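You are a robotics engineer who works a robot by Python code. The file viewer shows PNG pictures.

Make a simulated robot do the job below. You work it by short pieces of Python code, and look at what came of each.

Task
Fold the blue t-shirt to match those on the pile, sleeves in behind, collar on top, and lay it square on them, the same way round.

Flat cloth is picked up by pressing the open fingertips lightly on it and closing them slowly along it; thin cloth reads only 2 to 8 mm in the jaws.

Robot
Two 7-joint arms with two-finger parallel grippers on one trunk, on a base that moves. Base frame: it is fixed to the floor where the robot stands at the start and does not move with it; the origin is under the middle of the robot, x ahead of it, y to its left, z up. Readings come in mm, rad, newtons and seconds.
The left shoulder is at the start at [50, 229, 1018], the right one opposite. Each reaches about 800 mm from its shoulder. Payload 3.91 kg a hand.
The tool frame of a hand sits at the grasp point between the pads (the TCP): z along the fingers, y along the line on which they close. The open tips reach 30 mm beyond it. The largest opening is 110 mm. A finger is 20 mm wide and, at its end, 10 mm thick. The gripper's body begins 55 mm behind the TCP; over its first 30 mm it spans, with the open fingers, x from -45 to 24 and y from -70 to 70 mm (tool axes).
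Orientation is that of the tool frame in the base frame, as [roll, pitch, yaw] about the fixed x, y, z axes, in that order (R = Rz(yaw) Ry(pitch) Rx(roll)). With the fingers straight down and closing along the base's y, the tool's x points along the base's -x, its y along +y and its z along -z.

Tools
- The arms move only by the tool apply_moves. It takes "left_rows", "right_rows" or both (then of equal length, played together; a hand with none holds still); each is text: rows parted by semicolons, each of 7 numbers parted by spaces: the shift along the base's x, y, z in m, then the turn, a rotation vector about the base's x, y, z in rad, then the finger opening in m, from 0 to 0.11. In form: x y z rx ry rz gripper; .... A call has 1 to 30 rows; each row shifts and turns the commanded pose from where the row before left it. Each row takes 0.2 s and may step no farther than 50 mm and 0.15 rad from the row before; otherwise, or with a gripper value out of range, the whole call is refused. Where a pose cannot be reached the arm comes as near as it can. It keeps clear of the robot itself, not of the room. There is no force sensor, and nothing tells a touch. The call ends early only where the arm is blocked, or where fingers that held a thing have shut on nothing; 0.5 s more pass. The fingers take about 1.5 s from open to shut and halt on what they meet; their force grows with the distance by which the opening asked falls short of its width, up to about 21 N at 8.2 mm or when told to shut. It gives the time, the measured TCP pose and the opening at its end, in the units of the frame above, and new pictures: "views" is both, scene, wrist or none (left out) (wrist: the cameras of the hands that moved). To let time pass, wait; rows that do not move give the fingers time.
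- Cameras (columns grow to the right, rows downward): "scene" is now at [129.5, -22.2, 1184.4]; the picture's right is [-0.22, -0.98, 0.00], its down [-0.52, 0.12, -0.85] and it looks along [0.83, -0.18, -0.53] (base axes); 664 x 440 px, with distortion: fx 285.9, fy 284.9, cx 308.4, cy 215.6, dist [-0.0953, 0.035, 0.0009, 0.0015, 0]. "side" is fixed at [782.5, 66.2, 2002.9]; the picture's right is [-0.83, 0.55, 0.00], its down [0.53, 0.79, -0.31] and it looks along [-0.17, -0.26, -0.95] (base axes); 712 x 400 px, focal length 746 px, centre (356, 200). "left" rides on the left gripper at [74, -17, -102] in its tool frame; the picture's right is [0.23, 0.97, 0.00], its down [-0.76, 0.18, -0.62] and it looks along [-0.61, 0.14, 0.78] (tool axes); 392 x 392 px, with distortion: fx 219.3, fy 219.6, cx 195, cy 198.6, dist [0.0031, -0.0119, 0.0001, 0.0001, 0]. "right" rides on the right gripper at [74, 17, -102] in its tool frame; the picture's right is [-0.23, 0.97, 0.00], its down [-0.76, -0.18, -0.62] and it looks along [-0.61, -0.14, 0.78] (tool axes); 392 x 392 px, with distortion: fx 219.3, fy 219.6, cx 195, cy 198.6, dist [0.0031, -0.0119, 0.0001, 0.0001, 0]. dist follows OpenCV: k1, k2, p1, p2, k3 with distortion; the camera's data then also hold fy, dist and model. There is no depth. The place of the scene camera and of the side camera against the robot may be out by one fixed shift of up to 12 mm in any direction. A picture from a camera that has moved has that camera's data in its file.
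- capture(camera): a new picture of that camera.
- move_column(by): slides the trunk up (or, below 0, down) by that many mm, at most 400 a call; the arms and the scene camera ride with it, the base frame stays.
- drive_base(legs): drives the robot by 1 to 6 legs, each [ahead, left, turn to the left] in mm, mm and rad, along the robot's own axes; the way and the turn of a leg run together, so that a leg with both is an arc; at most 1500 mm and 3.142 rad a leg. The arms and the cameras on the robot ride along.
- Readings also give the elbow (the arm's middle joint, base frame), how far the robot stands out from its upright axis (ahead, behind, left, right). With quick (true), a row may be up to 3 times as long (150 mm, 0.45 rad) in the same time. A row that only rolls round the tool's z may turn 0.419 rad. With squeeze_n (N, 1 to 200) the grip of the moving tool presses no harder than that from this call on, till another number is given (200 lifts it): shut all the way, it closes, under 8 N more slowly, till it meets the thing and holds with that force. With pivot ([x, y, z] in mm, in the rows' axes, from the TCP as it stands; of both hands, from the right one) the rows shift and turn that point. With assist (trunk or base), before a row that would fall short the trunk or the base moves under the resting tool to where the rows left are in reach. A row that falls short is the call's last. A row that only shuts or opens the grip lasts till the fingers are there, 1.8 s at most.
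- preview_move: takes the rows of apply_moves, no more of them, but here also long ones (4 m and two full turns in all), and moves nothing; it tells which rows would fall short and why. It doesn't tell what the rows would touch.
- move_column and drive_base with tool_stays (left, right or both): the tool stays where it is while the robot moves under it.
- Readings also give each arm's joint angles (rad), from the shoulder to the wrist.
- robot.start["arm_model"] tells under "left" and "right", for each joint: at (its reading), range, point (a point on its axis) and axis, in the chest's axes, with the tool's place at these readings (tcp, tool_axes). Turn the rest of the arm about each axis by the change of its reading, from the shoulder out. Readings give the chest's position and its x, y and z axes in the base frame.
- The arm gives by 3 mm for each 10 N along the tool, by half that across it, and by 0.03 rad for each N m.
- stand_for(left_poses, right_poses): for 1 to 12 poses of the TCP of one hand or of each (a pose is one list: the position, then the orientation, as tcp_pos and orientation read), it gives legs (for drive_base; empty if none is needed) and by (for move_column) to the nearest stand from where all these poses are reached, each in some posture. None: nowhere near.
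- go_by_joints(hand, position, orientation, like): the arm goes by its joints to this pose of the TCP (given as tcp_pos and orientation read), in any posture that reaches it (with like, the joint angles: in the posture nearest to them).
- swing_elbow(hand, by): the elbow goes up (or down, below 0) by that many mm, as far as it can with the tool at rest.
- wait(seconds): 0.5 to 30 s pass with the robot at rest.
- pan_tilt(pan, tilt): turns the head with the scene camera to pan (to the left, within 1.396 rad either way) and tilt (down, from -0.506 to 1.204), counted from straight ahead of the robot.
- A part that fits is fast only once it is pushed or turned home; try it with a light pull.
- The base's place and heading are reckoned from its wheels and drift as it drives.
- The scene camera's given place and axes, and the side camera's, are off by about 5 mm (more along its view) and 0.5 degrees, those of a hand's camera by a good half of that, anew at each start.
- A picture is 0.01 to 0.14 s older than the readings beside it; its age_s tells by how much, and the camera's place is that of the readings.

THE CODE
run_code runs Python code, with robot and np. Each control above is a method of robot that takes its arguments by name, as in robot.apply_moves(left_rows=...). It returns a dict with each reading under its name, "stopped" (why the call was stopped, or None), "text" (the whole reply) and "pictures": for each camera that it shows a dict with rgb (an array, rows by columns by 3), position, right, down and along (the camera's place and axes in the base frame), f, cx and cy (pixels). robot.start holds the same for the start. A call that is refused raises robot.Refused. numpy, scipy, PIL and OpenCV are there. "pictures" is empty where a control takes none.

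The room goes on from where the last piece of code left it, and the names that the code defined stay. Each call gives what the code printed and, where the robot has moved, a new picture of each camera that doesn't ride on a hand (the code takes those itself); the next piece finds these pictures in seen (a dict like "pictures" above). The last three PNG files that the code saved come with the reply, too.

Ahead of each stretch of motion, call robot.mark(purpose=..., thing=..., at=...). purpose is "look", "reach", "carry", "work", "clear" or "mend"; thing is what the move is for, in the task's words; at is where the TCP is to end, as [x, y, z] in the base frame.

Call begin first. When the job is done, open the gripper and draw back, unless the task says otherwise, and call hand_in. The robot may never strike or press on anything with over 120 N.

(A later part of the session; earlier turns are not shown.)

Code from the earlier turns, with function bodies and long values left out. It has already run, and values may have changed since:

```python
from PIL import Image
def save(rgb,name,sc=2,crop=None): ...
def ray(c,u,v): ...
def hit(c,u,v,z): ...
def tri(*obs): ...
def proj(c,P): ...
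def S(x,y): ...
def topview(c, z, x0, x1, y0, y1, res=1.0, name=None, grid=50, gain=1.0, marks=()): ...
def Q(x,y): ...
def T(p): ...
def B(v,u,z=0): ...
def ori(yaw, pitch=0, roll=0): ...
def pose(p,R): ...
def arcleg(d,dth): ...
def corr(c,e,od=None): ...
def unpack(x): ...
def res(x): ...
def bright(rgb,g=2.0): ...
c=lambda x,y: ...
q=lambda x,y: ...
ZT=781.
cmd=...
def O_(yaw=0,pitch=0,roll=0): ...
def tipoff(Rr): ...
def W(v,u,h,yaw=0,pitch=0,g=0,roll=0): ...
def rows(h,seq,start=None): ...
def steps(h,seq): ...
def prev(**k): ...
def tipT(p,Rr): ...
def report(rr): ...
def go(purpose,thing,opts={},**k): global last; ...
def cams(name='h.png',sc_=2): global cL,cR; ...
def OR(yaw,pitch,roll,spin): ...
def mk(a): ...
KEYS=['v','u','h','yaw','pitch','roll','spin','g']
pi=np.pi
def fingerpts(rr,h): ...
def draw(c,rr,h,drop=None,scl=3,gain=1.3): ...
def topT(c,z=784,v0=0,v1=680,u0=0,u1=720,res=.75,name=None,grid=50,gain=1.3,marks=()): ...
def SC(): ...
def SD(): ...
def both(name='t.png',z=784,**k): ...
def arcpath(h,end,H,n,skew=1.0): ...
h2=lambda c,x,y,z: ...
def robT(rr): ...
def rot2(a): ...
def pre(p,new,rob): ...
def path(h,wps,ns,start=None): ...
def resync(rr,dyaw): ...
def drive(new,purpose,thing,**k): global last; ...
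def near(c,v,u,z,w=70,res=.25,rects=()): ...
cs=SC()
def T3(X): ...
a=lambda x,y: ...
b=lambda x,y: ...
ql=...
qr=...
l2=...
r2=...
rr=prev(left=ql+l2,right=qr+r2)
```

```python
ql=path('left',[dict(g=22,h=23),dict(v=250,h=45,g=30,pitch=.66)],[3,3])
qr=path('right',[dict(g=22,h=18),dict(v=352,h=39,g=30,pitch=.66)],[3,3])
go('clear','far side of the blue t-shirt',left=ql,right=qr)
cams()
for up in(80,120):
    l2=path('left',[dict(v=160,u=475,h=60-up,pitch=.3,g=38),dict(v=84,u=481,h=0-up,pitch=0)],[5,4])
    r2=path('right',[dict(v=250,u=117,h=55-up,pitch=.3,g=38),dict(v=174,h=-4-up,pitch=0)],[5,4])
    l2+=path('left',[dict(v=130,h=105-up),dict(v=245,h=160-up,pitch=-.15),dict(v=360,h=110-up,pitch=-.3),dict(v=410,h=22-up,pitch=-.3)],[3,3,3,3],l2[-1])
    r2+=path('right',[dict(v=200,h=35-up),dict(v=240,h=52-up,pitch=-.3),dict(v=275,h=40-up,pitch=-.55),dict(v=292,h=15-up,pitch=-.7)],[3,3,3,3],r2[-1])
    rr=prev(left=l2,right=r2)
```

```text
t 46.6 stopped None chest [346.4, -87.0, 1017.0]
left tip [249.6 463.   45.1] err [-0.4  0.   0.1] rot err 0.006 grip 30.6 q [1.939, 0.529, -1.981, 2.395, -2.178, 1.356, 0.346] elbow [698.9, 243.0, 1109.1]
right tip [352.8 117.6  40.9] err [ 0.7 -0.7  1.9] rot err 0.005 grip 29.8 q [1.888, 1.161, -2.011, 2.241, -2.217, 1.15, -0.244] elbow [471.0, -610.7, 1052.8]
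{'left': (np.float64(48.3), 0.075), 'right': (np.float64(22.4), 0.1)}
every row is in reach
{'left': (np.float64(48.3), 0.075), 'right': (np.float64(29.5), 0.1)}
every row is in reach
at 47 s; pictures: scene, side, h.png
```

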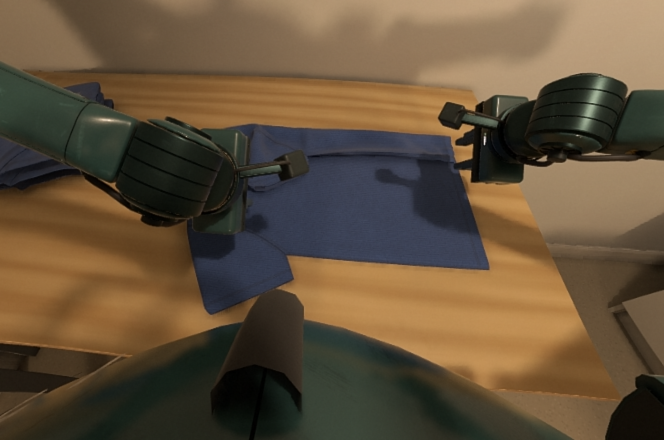

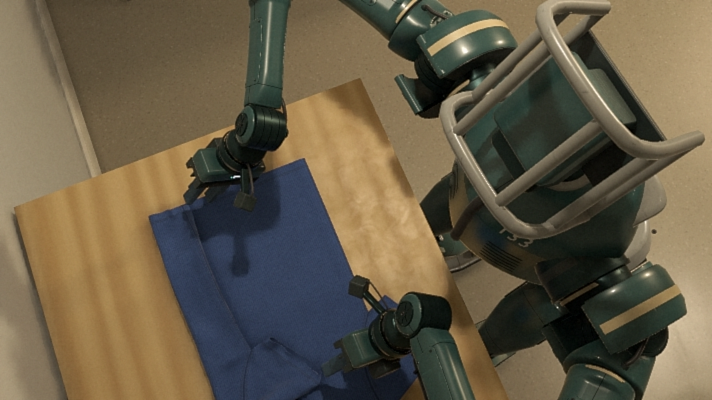

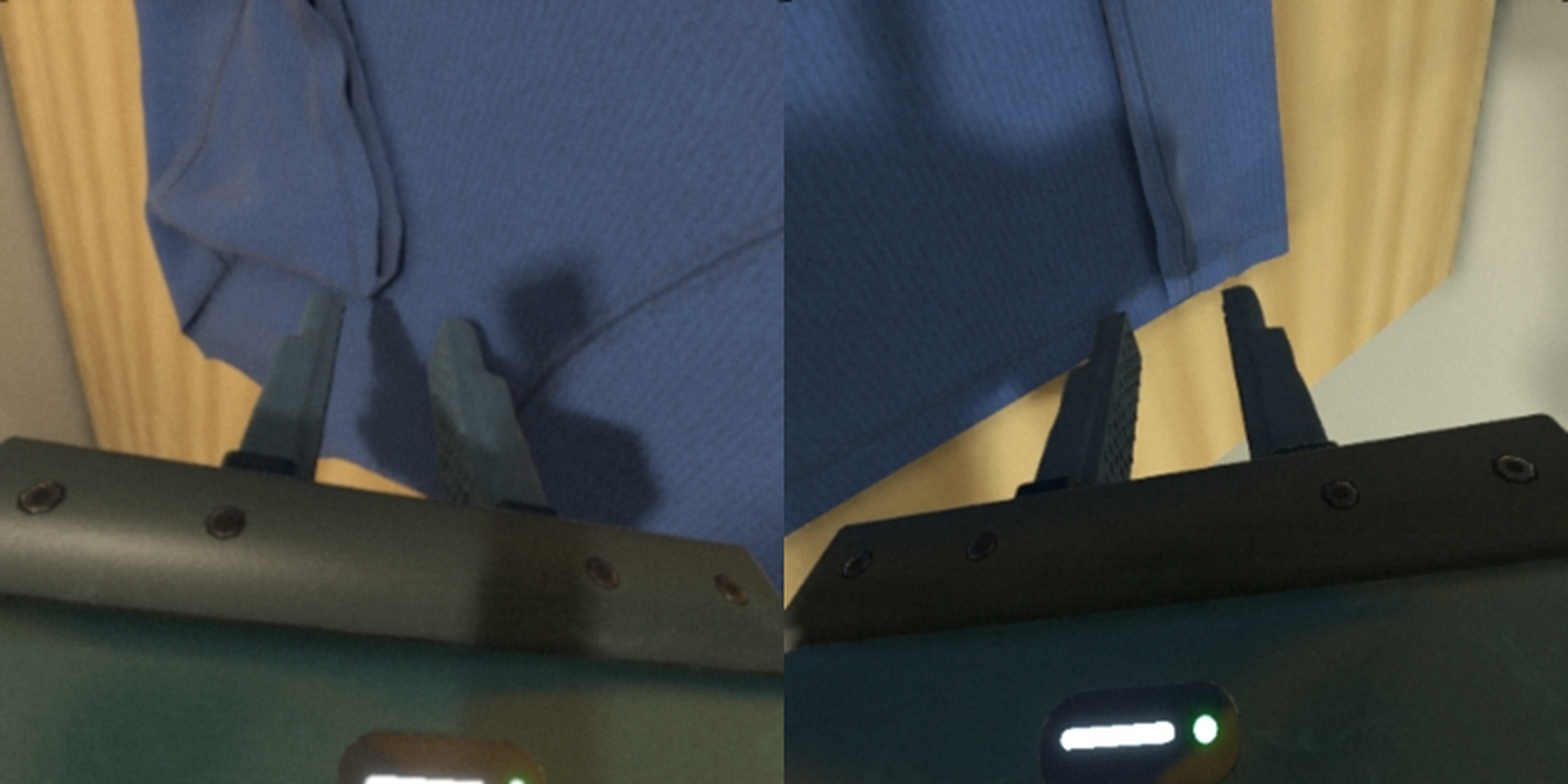

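```python
def column(by,purpose,thing,**k):
    global last
    robot.mark(purpose=purpose,thing=thing,at=[float(x) for x in cmd['left']['p']+[0,0,0 if k else by]])
    last=robot.move_column(by=by,**k);resync(last,0);report(last)
column(100,'reach','near sleeve and hem corner of the blue t-shirt')
both('t0.png')
ql=path('left',[dict(v=150,u=475,h=90,pitch=.27,g=38),dict(v=86,u=481,h=28,pitch=0)],[5,4])
qr=path('right',[dict(v=240,u=116,h=85,pitch=.27,g=38),dict(v=174,h=24,pitch=0)],[5,4])
rr=prev(left=ql,right=qr)
if 'every row' in rr['text']:
    go('reach','near sleeve and hem corner of the blue t-shirt',left=ql,right=qr);cams()
    Image.fromarray(np.hstack([near(cL,110,470,784,90,.25,fingerpts(last,'left')),near(cR,180,130,781,90,.25,fingerpts(last,'right'))])).save('a.png')
```

```text
t 48.4 stopped None chest [346.7, -86.9, 1116.6]
left tip [249.8 463.2 144.9] err [0. 0. 0.] rot err 0.0 grip 30.6 q [1.946, 0.527, -1.988, 2.393, -2.175, 1.349, 0.347] elbow [699.1, 243.1, 1211.0]
right tip [353.1 118.3 139.8] err [0. 0. 0.] rot err 0.0 grip 29.8 q [1.894, 1.157, -2.018, 2.241, -2.217, 1.148, -0.239] elbow [472.1, -610.9, 1152.9]
{'left': (np.float64(21.5), 0.078), 'right': (np.float64(24.7), 0.078)}
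every row is in reach
t 50.7 stopped None chest [346.5, -87.0, 1117.7]
left tip [ 85.9 481.   28.2] err [-0.1  0.2  0.2] rot err 0.007 grip 37.8 q [1.684, 0.562, -2.08, 2.454, -1.866, 1.222, 0.278] elbow [710.0, 251.8, 1139.1]
right tip [173.  115.5  24.4] err [-1.1 -0.3  0.4] rot err 0.002 grip 37.8 q [1.731, 1.203, -2.135, 2.351, -1.827, 1.239, -0.323] elbow [462.0, -615.9, 1128.0]
at 51 s; pictures: scene, side, t0.png, h.png, a.png
```

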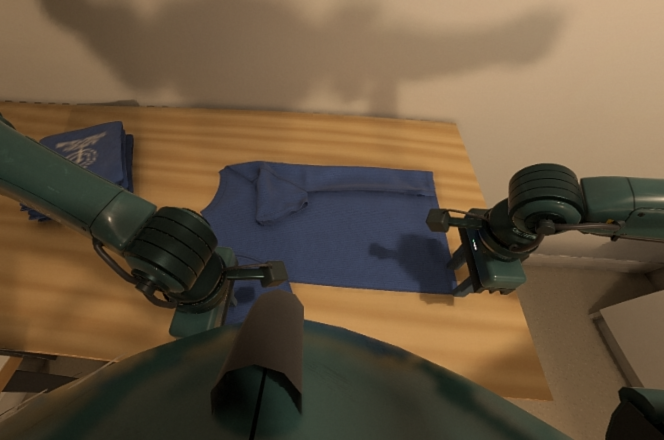

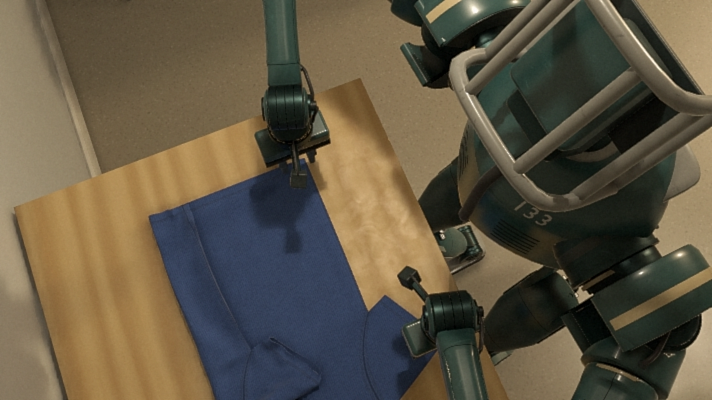

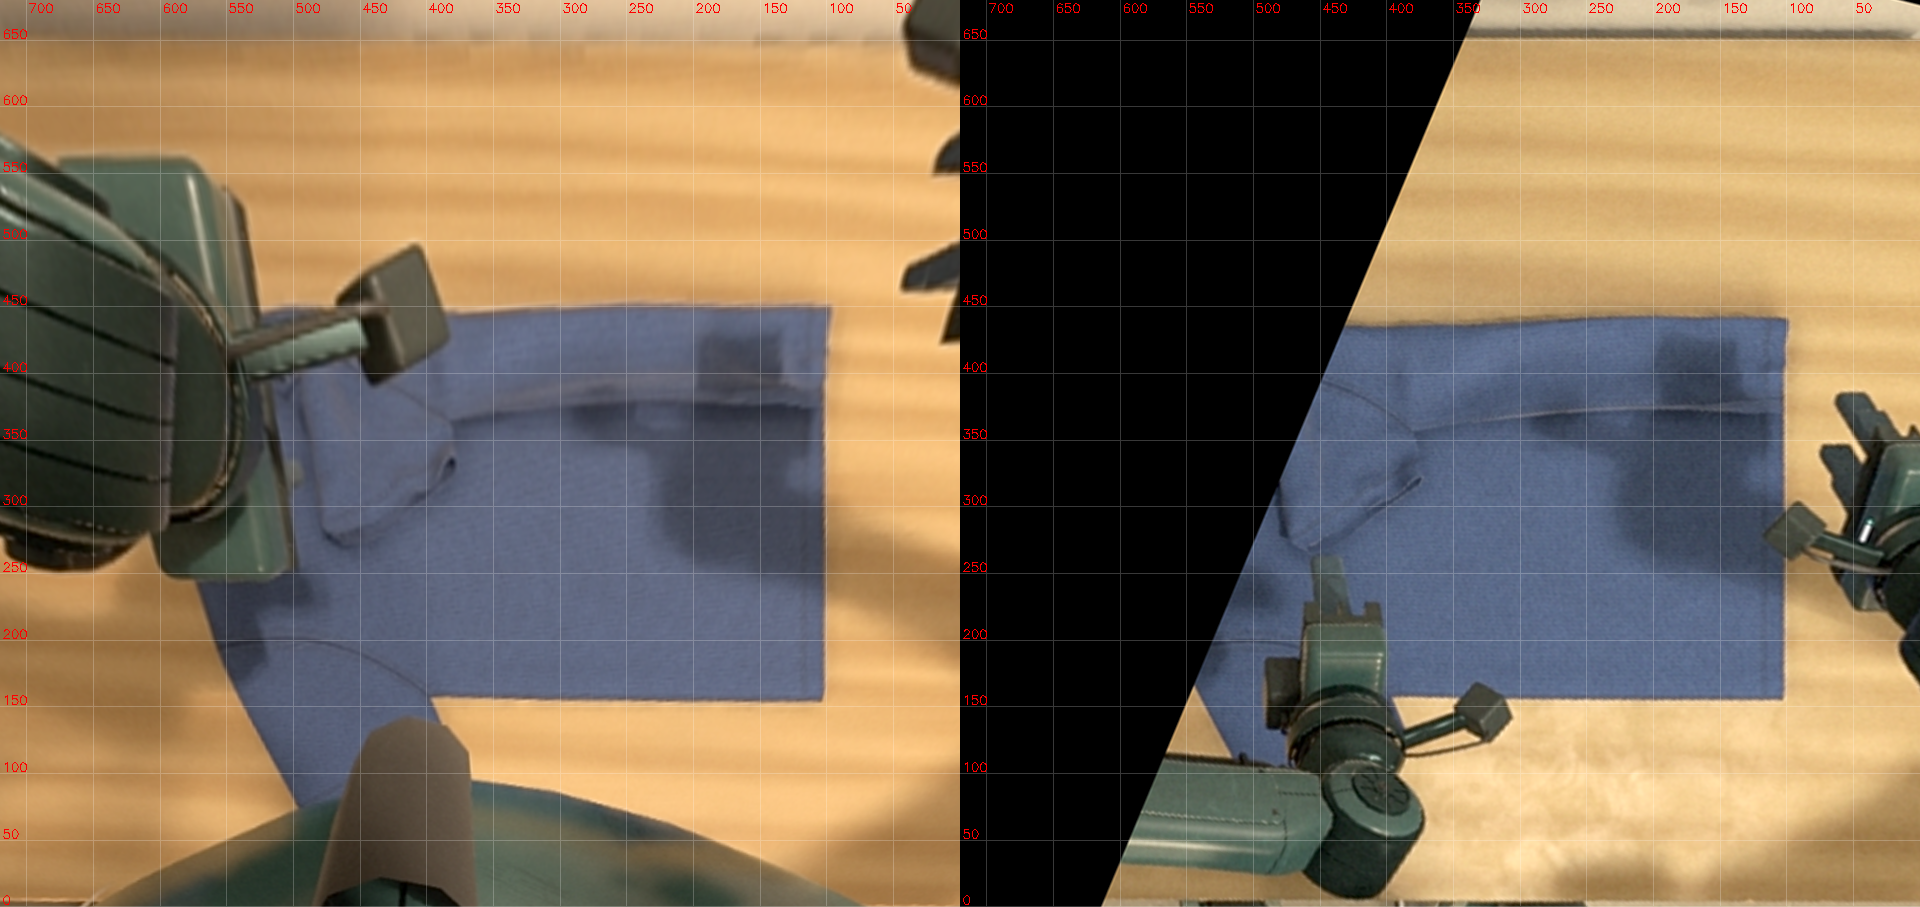

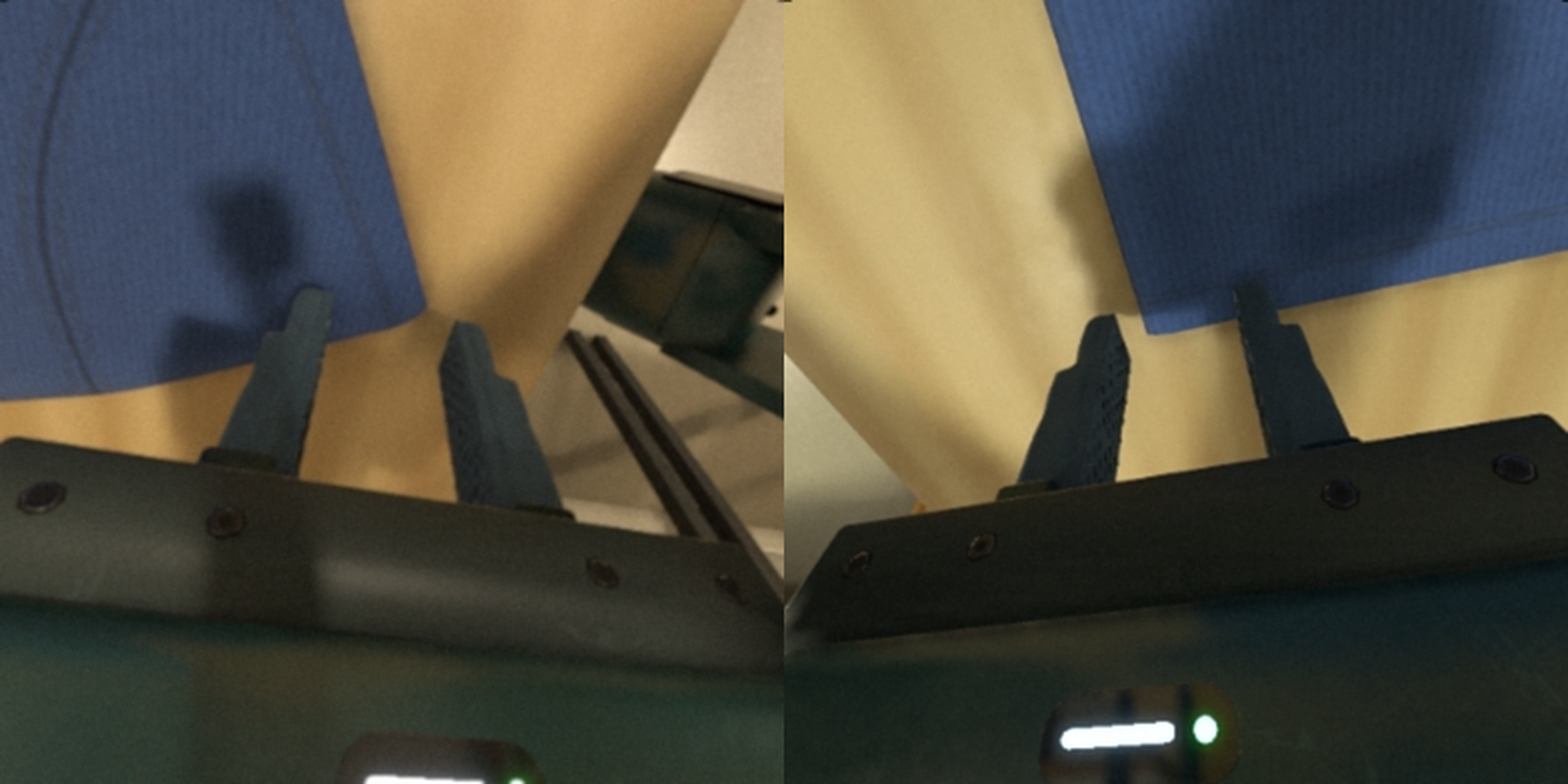

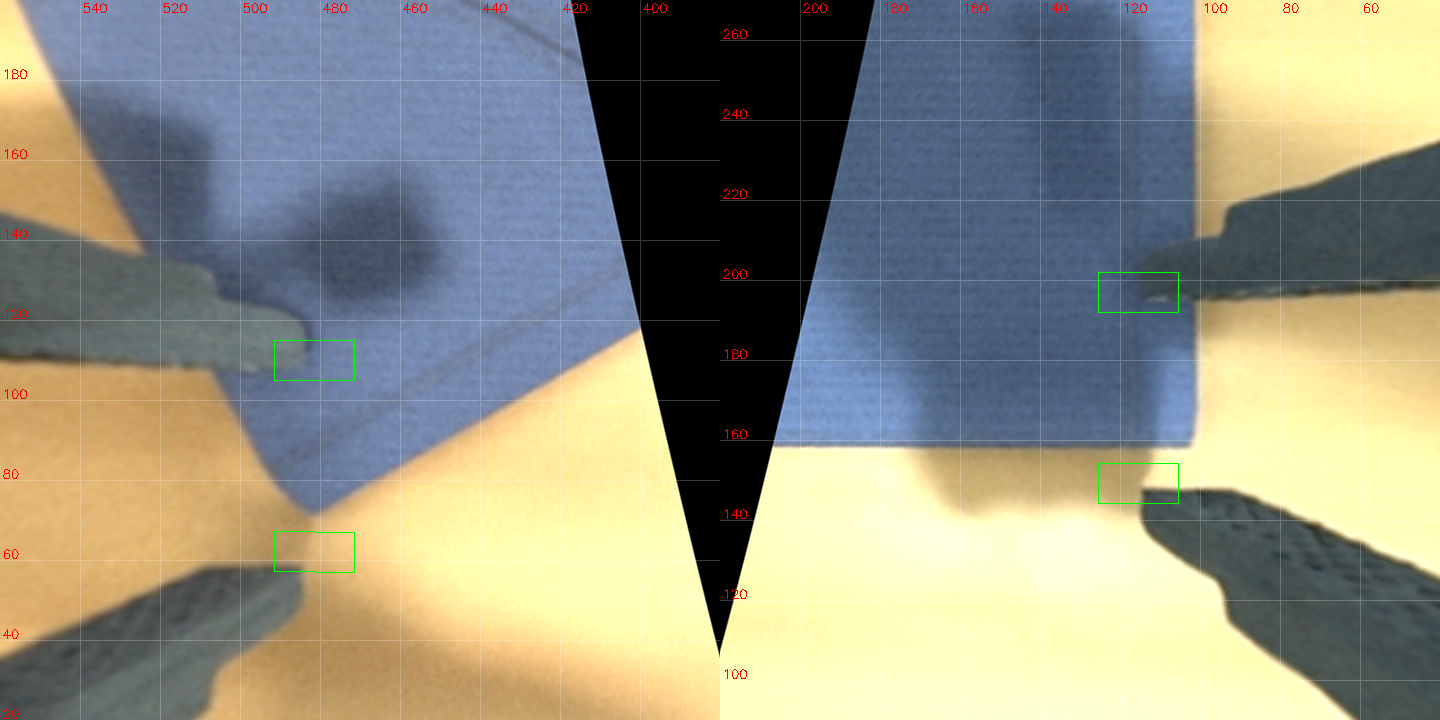

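```python
ql=path('left',[dict(v=86,u=486,h=8),dict(h=-0.5),dict(h=-0.5)],[2,2,1]);qr=path('right',[dict(v=172,u=115,h=5),dict(h=-4),dict(h=-4)],[2,2,1])
ql+=path('left',[dict(v=102,g=5),dict(v=103,g=0),dict(g=0)],[6,1,1],ql[-1]);qr+=path('right',[dict(v=188,g=5),dict(v=189,g=0),dict(g=0)],[6,1,1],qr[-1])
go('reach','near sleeve and hem corner of the blue t-shirt',left=ql,right=qr);cams();both()
```

```text
t 53.9 stopped None chest [345.6, -86.3, 1116.8]
left tip [102.2 485.6   1.6] err [-0.8 -0.1  2.1] rot err 0.006 grip 2.8 q [1.648, 0.565, -2.136, 2.374, -1.916, 1.169, 0.215] elbow [710.0, 254.0, 1127.2]
right tip [189.  115.5   0. ] err [-0.1  0.5  4. ] rot err 0.007 grip 4.0 q [1.667, 1.152, -2.138, 2.267, -1.869, 1.182, -0.333] elbow [476.8, -611.0, 1120.0]
at 54 s; pictures: scene, side, h.png, t.png
```

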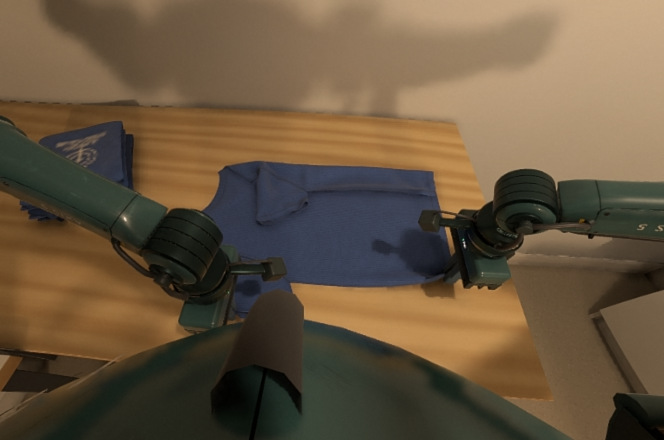

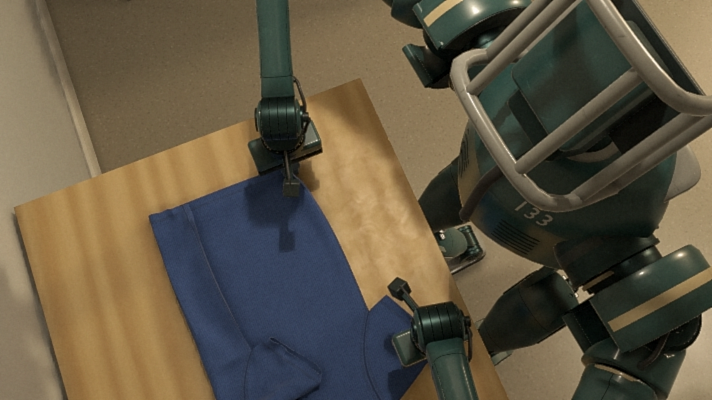

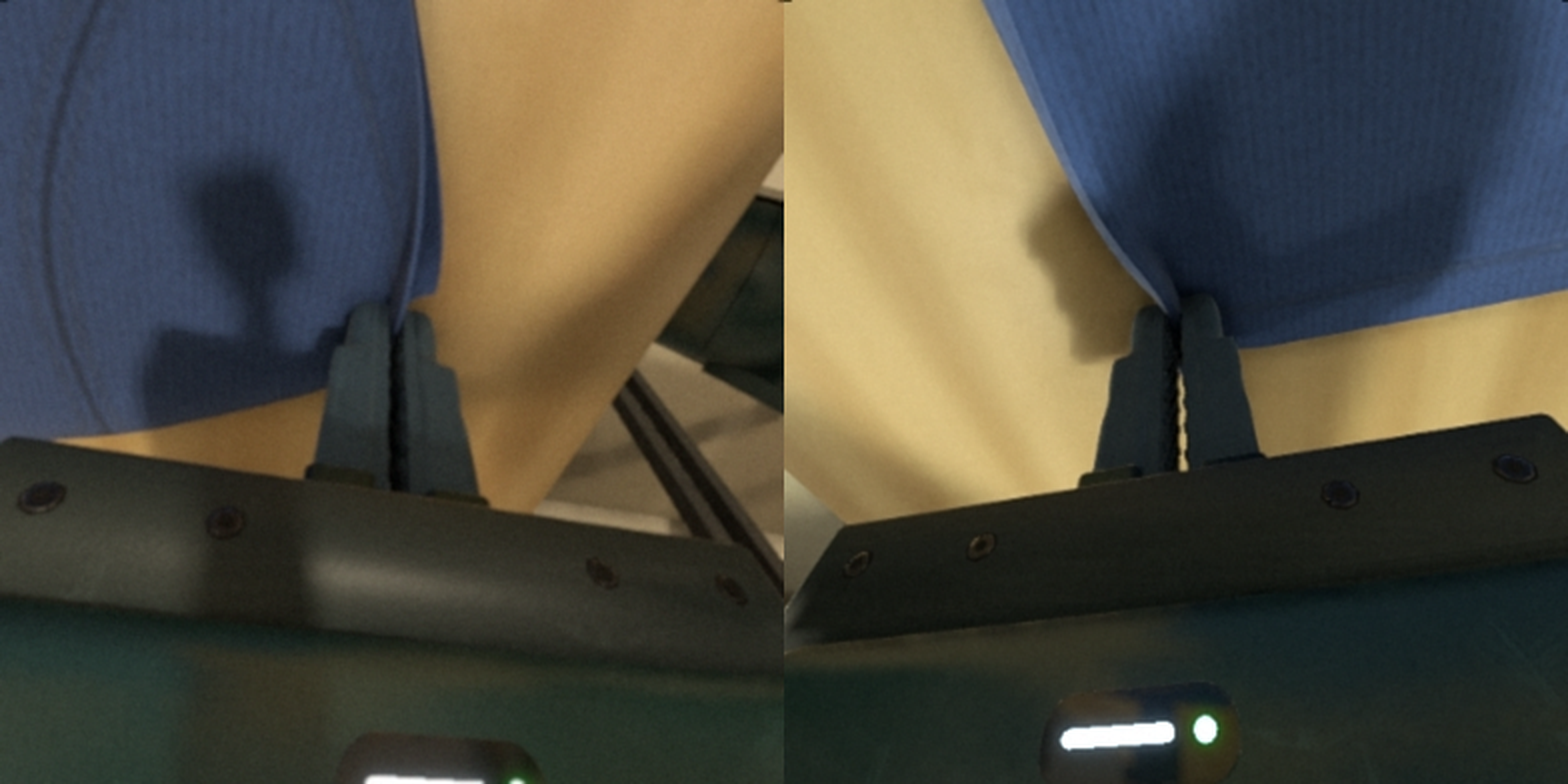

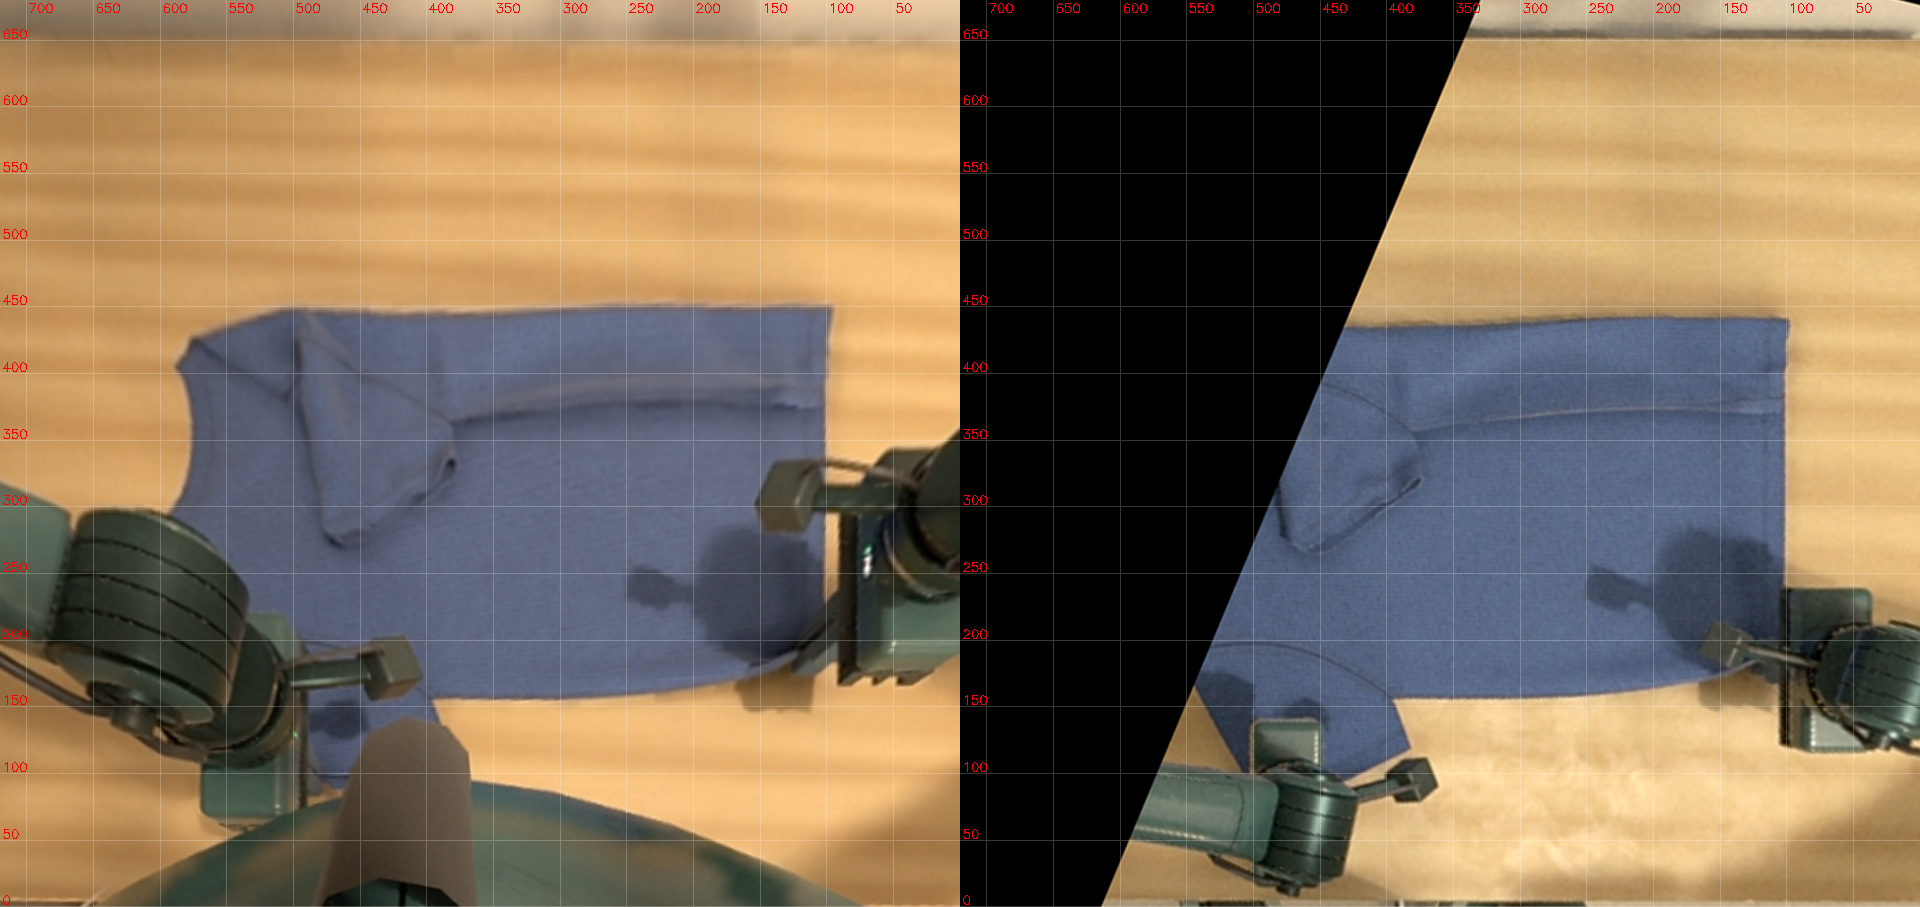

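```python
def foldarc(h,c,r,hend,end,n,key='v',sg=1,rend=None,hscale=1.0):
    a0=cmd[h]['a'].copy();a1=a0.copy();i0=KEYS.index(key)
    for k,x in end.items(): a1[KEYS.index(k)]=x
    rend=rend or r;ae=pi-np.arcsin(min(1,hend/rend/hscale));o=[]
    for i in range(1,n+1):
        t=i/n;s_=.6*t+.4*(.5-.5*np.cos(pi*t));an=ae*s_;a=a0+(a1-a0)*s_;rr_=r+(rend-r)*s_
        a[i0]=c-sg*rr_*np.cos(an);a[2]=rr_*hscale*np.sin(an)+a0[2]*(1-s_);o.append(mk(a))
    return o
for pl in(-.5,-.42,-.35,-.28):
    ql=foldarc('left',252,149,32,dict(u=481,pitch=pl),16,rend=148,hscale=.97)
    qr=foldarc('right',246,57,16,dict(u=116,pitch=-.7),16,hscale=.92)
    rr=prev(left=ql,right=qr)
    if 'every row' in rr['text']: break
print(pl,ql[-1]['a'],qr[-1]['a'])
if 'every row' in rr['text']:
    go('work','near side of the blue t-shirt',left=ql,right=qr);cams();both()
```

```text
{'left': (np.float64(34.2), 0.038), 'right': (np.float64(13.8), 0.054)}
left hand would fall short: row 15, 16 (row 15: the arm is stretched; short by 15.0 mm and 0.017 rad; no clear posture reaches the last pose from here; it does with the base 100.0 mm ahead and 0.0 to the left; it does with the tool turned by [-0.105, -0.506, 0.0] rad about the base axes; with assist the robot looks for a place from which the rows are in reach)
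{'left': (np.float64(34.0), 0.032), 'right': (np.float64(13.8), 0.054)}
left hand would fall short: row 16 (row 16: joint 4 at its end (1 is at the shoulder); short by 10.0 mm and 0.017 rad; the last pose is in reach with the trunk moved by -50.0 mm; with assist the robot looks for a place from which the rows are in reach)
{'left': (np.float64(33.9), 0.027), 'right': (np.float64(13.8), 0.054)}
every row is in reach
-0.35 [ 3.96276402e+02  4.81000000e+02  3.20000000e+01  0.00000000e+00
 -3.50000000e-01  0.00000000e+00  1.57079633e+00  0.00000000e+00] [ 3.00282065e+02  1.16000000e+02  1.60000000e+01  1.39362435e-04
 -7.00000000e-01  0.00000000e+00 -1.57079633e+00  0.00000000e+00]
t 57.6 stopped None chest [346.1, -87.0, 1117.4]
left tip [396.3 480.9  32.6] err [-0.  -0.2  0.6] rot err 0.005 grip 2.8 q [1.475, -0.038, -1.895, 0.442, -1.189, 1.672, -1.187] elbow [724.1, 67.7, 1081.1]
right tip [299.2 116.7  17. ] err [-1.   0.9  1.1] rot err 0.007 grip 4.0 q [1.496, 0.583, -1.988, 1.077, -1.054, 1.747, -1.072] elbow [616.1, -506.1, 1089.1]
at 58 s; pictures: scene, side, h.png, t.png
```

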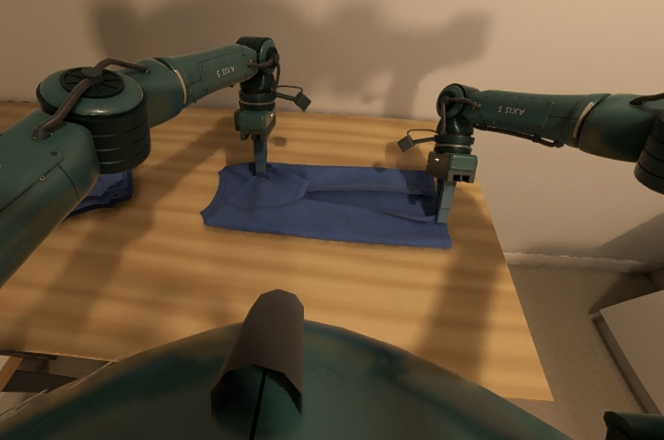

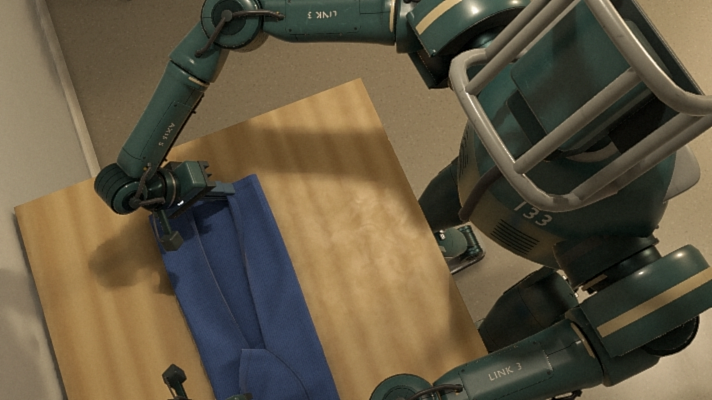

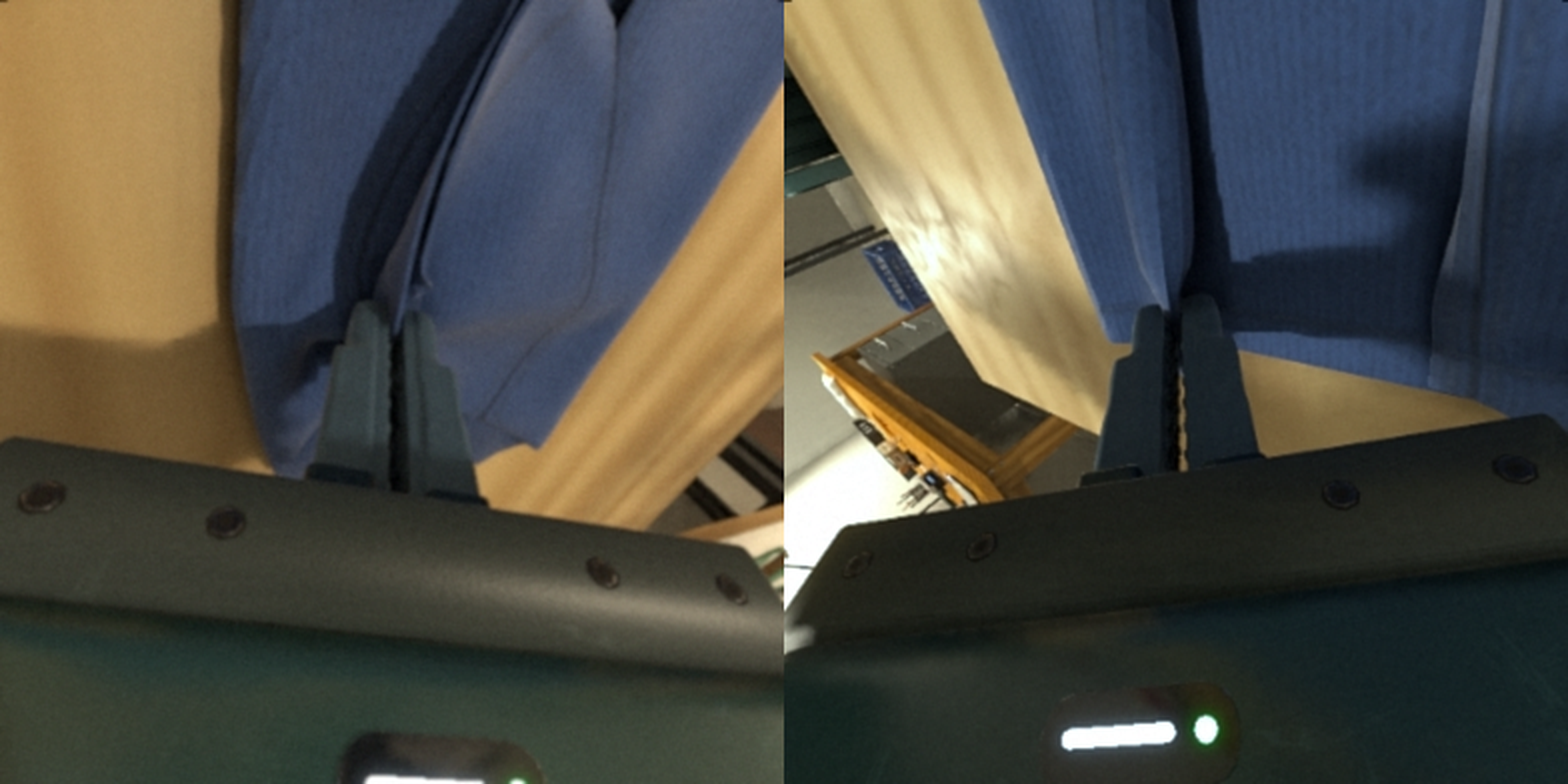

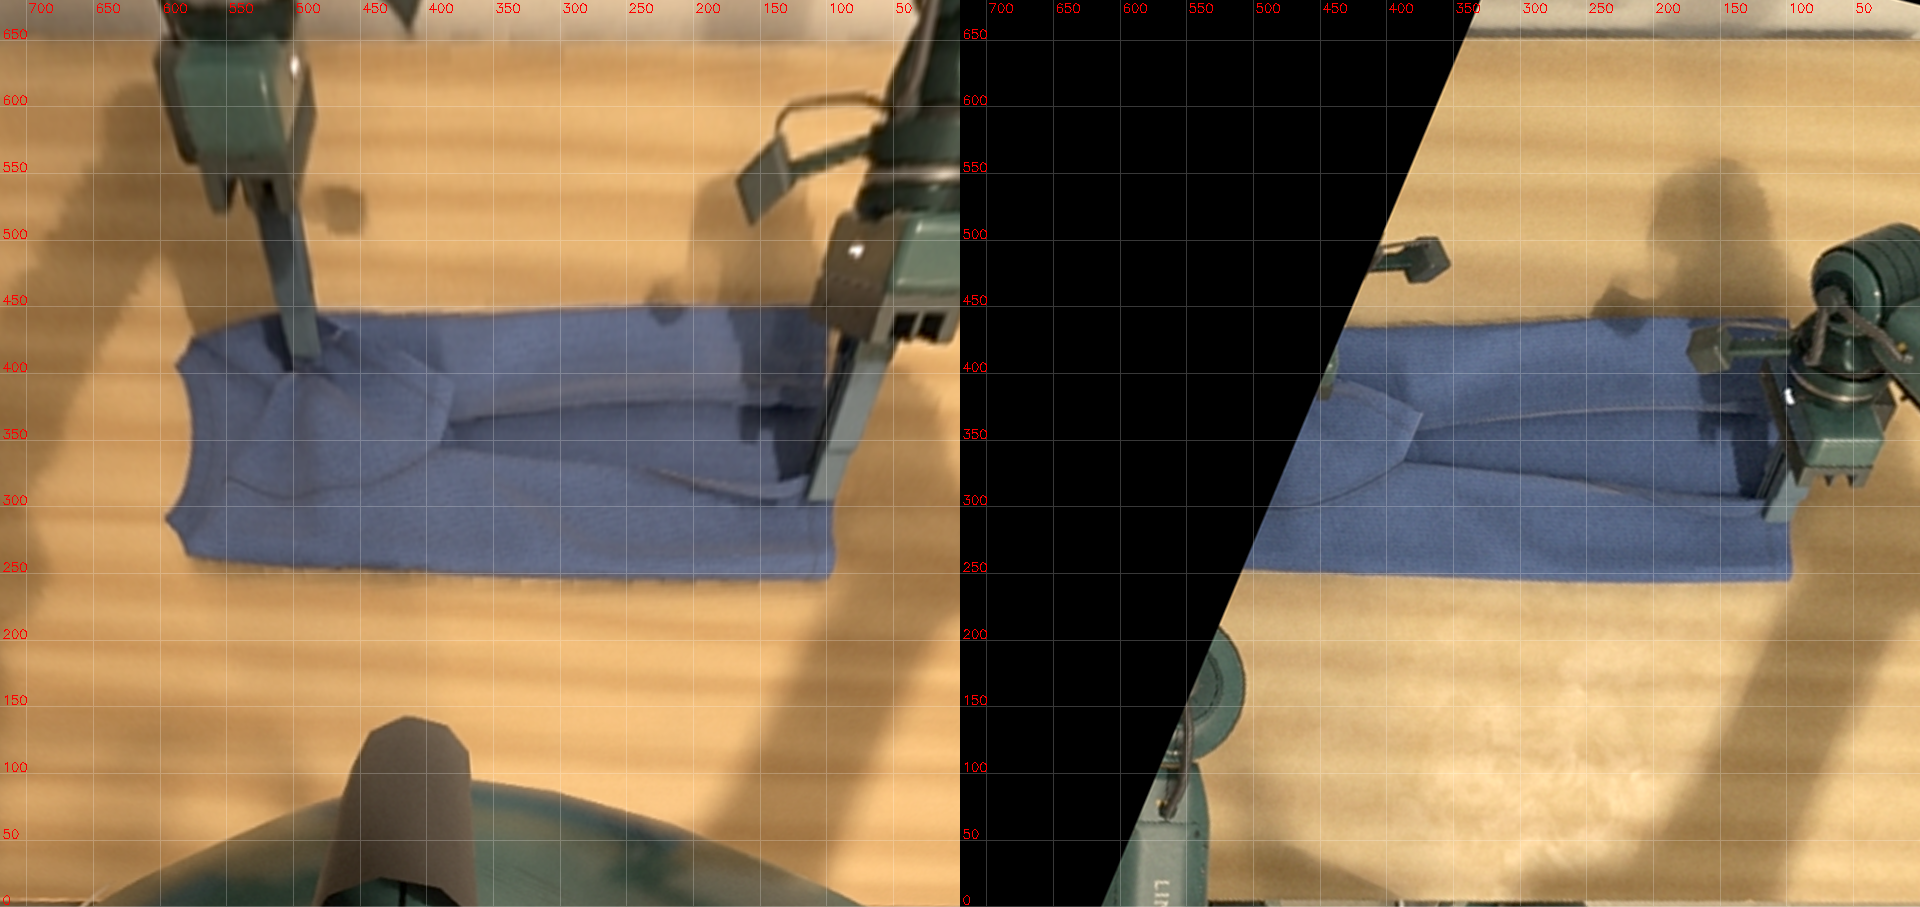

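```python
ql=path('left',[dict(v=380,u=486,h=27,pitch=-.42)],[3]);qr=path('right',[dict(v=301,h=14)],[3])
rr=prev(left=ql,right=qr)
if 'every row' in rr['text']:
    go('work','near side of the blue t-shirt',left=ql,right=qr);cams();both(v0=180,v1=520,u0=60,u1=660,res=.62)
```

```text
{'left': (np.float64(5.4), 0.023), 'right': (np.float64(0.7), 0)}
every row is in reach
t 58.8 stopped None chest [346.3, -87.0, 1117.4]
left tip [380.1 485.9  27.8] err [-0.  -0.   0.8] rot err 0.009 grip 2.8 q [1.463, -0.016, -1.892, 0.475, -1.176, 1.714, -1.176] elbow [725.0, 74.9, 1076.9]
right tip [300.7 116.1  14.4] err [-0.4  0.   0.5] rot err 0.009 grip 4.0 q [1.489, 0.578, -1.988, 1.063, -1.058, 1.747, -1.079] elbow [617.1, -505.2, 1087.0]
at 59 s; pictures: scene, side, h.png, t.png
```

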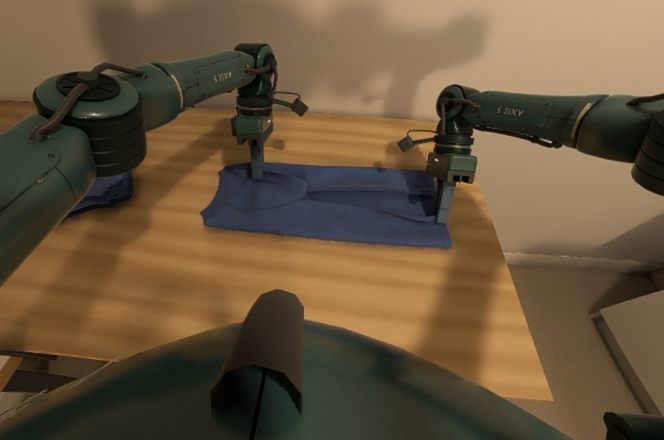

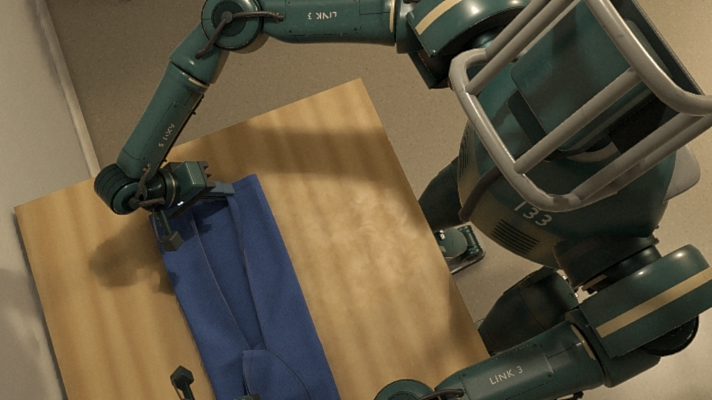

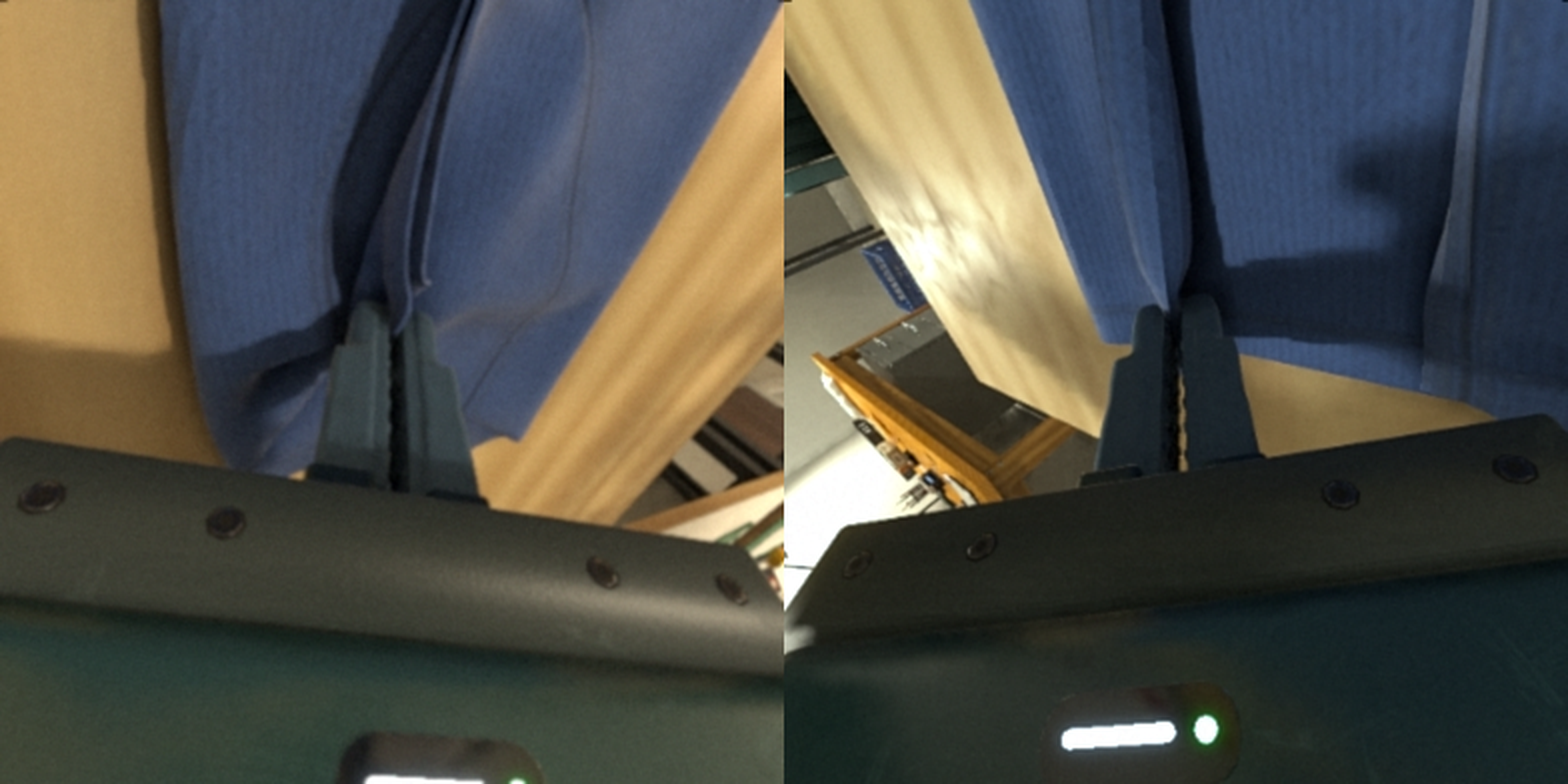

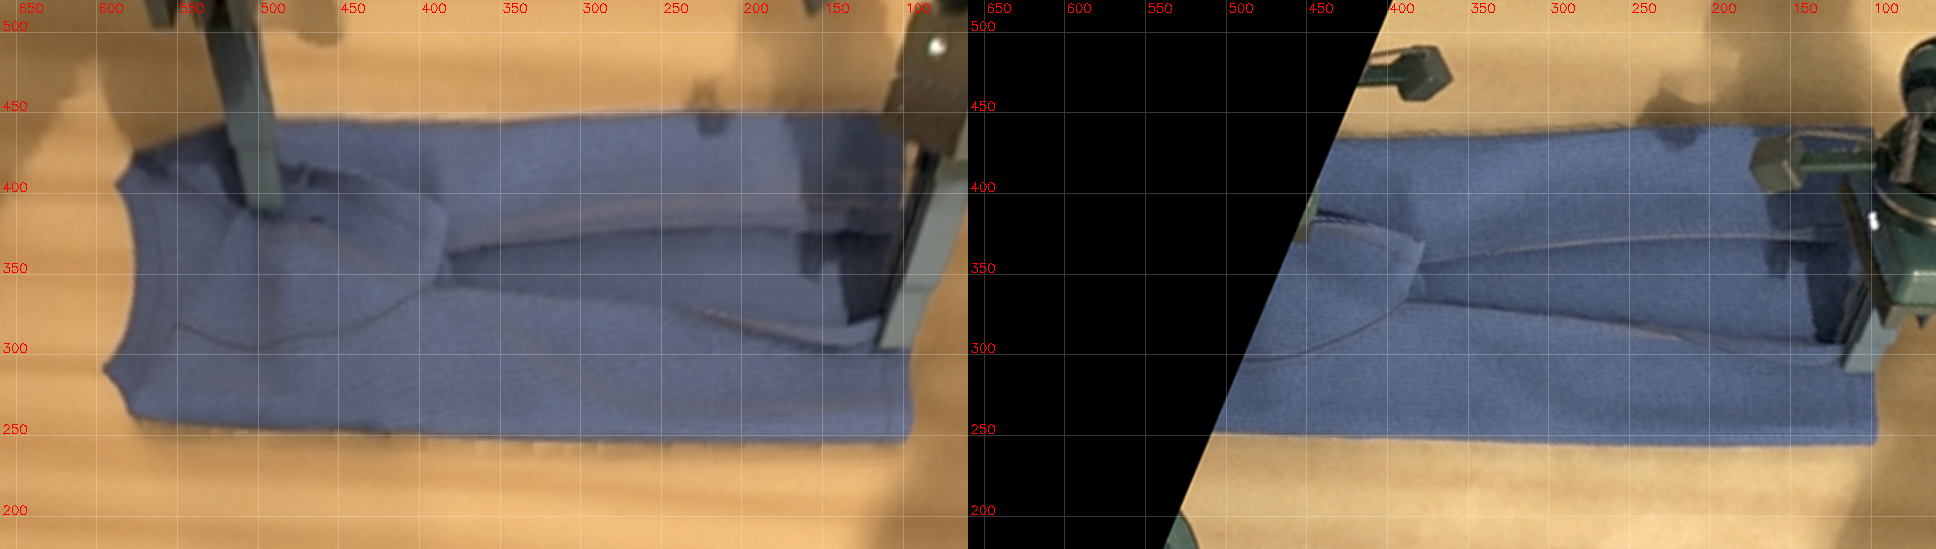

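```python
ql=path('left',[dict(v=393,h=25,pitch=-.34),dict(v=398,h=26,g=20,pitch=-.31),dict(v=425,h=62,g=30,pitch=-.15)],[2,3,3])
qr=path('right',[dict(h=14),dict(v=303,h=17,g=22),dict(v=338,h=44,g=30,pitch=-.55)],[2,3,3])
rr=prev(left=ql,right=qr)
if 'every row' in rr['text']:
    go('clear','near side of the blue t-shirt',left=ql,right=qr);cams();both(v0=180,v1=520,u0=60,u1=660,res=.62)
```

```text
{'left': (np.float64(20.3), 0.053), 'right': (np.float64(20.1), 0.05)}
every row is in reach
t 61.2 stopped None chest [346.3, -86.7, 1118.2]
left tip [424.8 485.4  62.5] err [-0.3 -0.3  0.5] rot err 0.008 grip 29.6 q [1.583, 0.099, -1.887, 0.733, -1.255, 1.501, -1.045] elbow [733.0, 108.9, 1115.9]
right tip [337.3 116.2  44.5] err [-0.6  0.3  0.5] rot err 0.002 grip 30.0 q [1.58, 0.581, -1.986, 1.068, -1.091, 1.702, -1.08] elbow [617.8, -506.1, 1113.1]
at 61 s; pictures: scene, side, h.png, t.png
```

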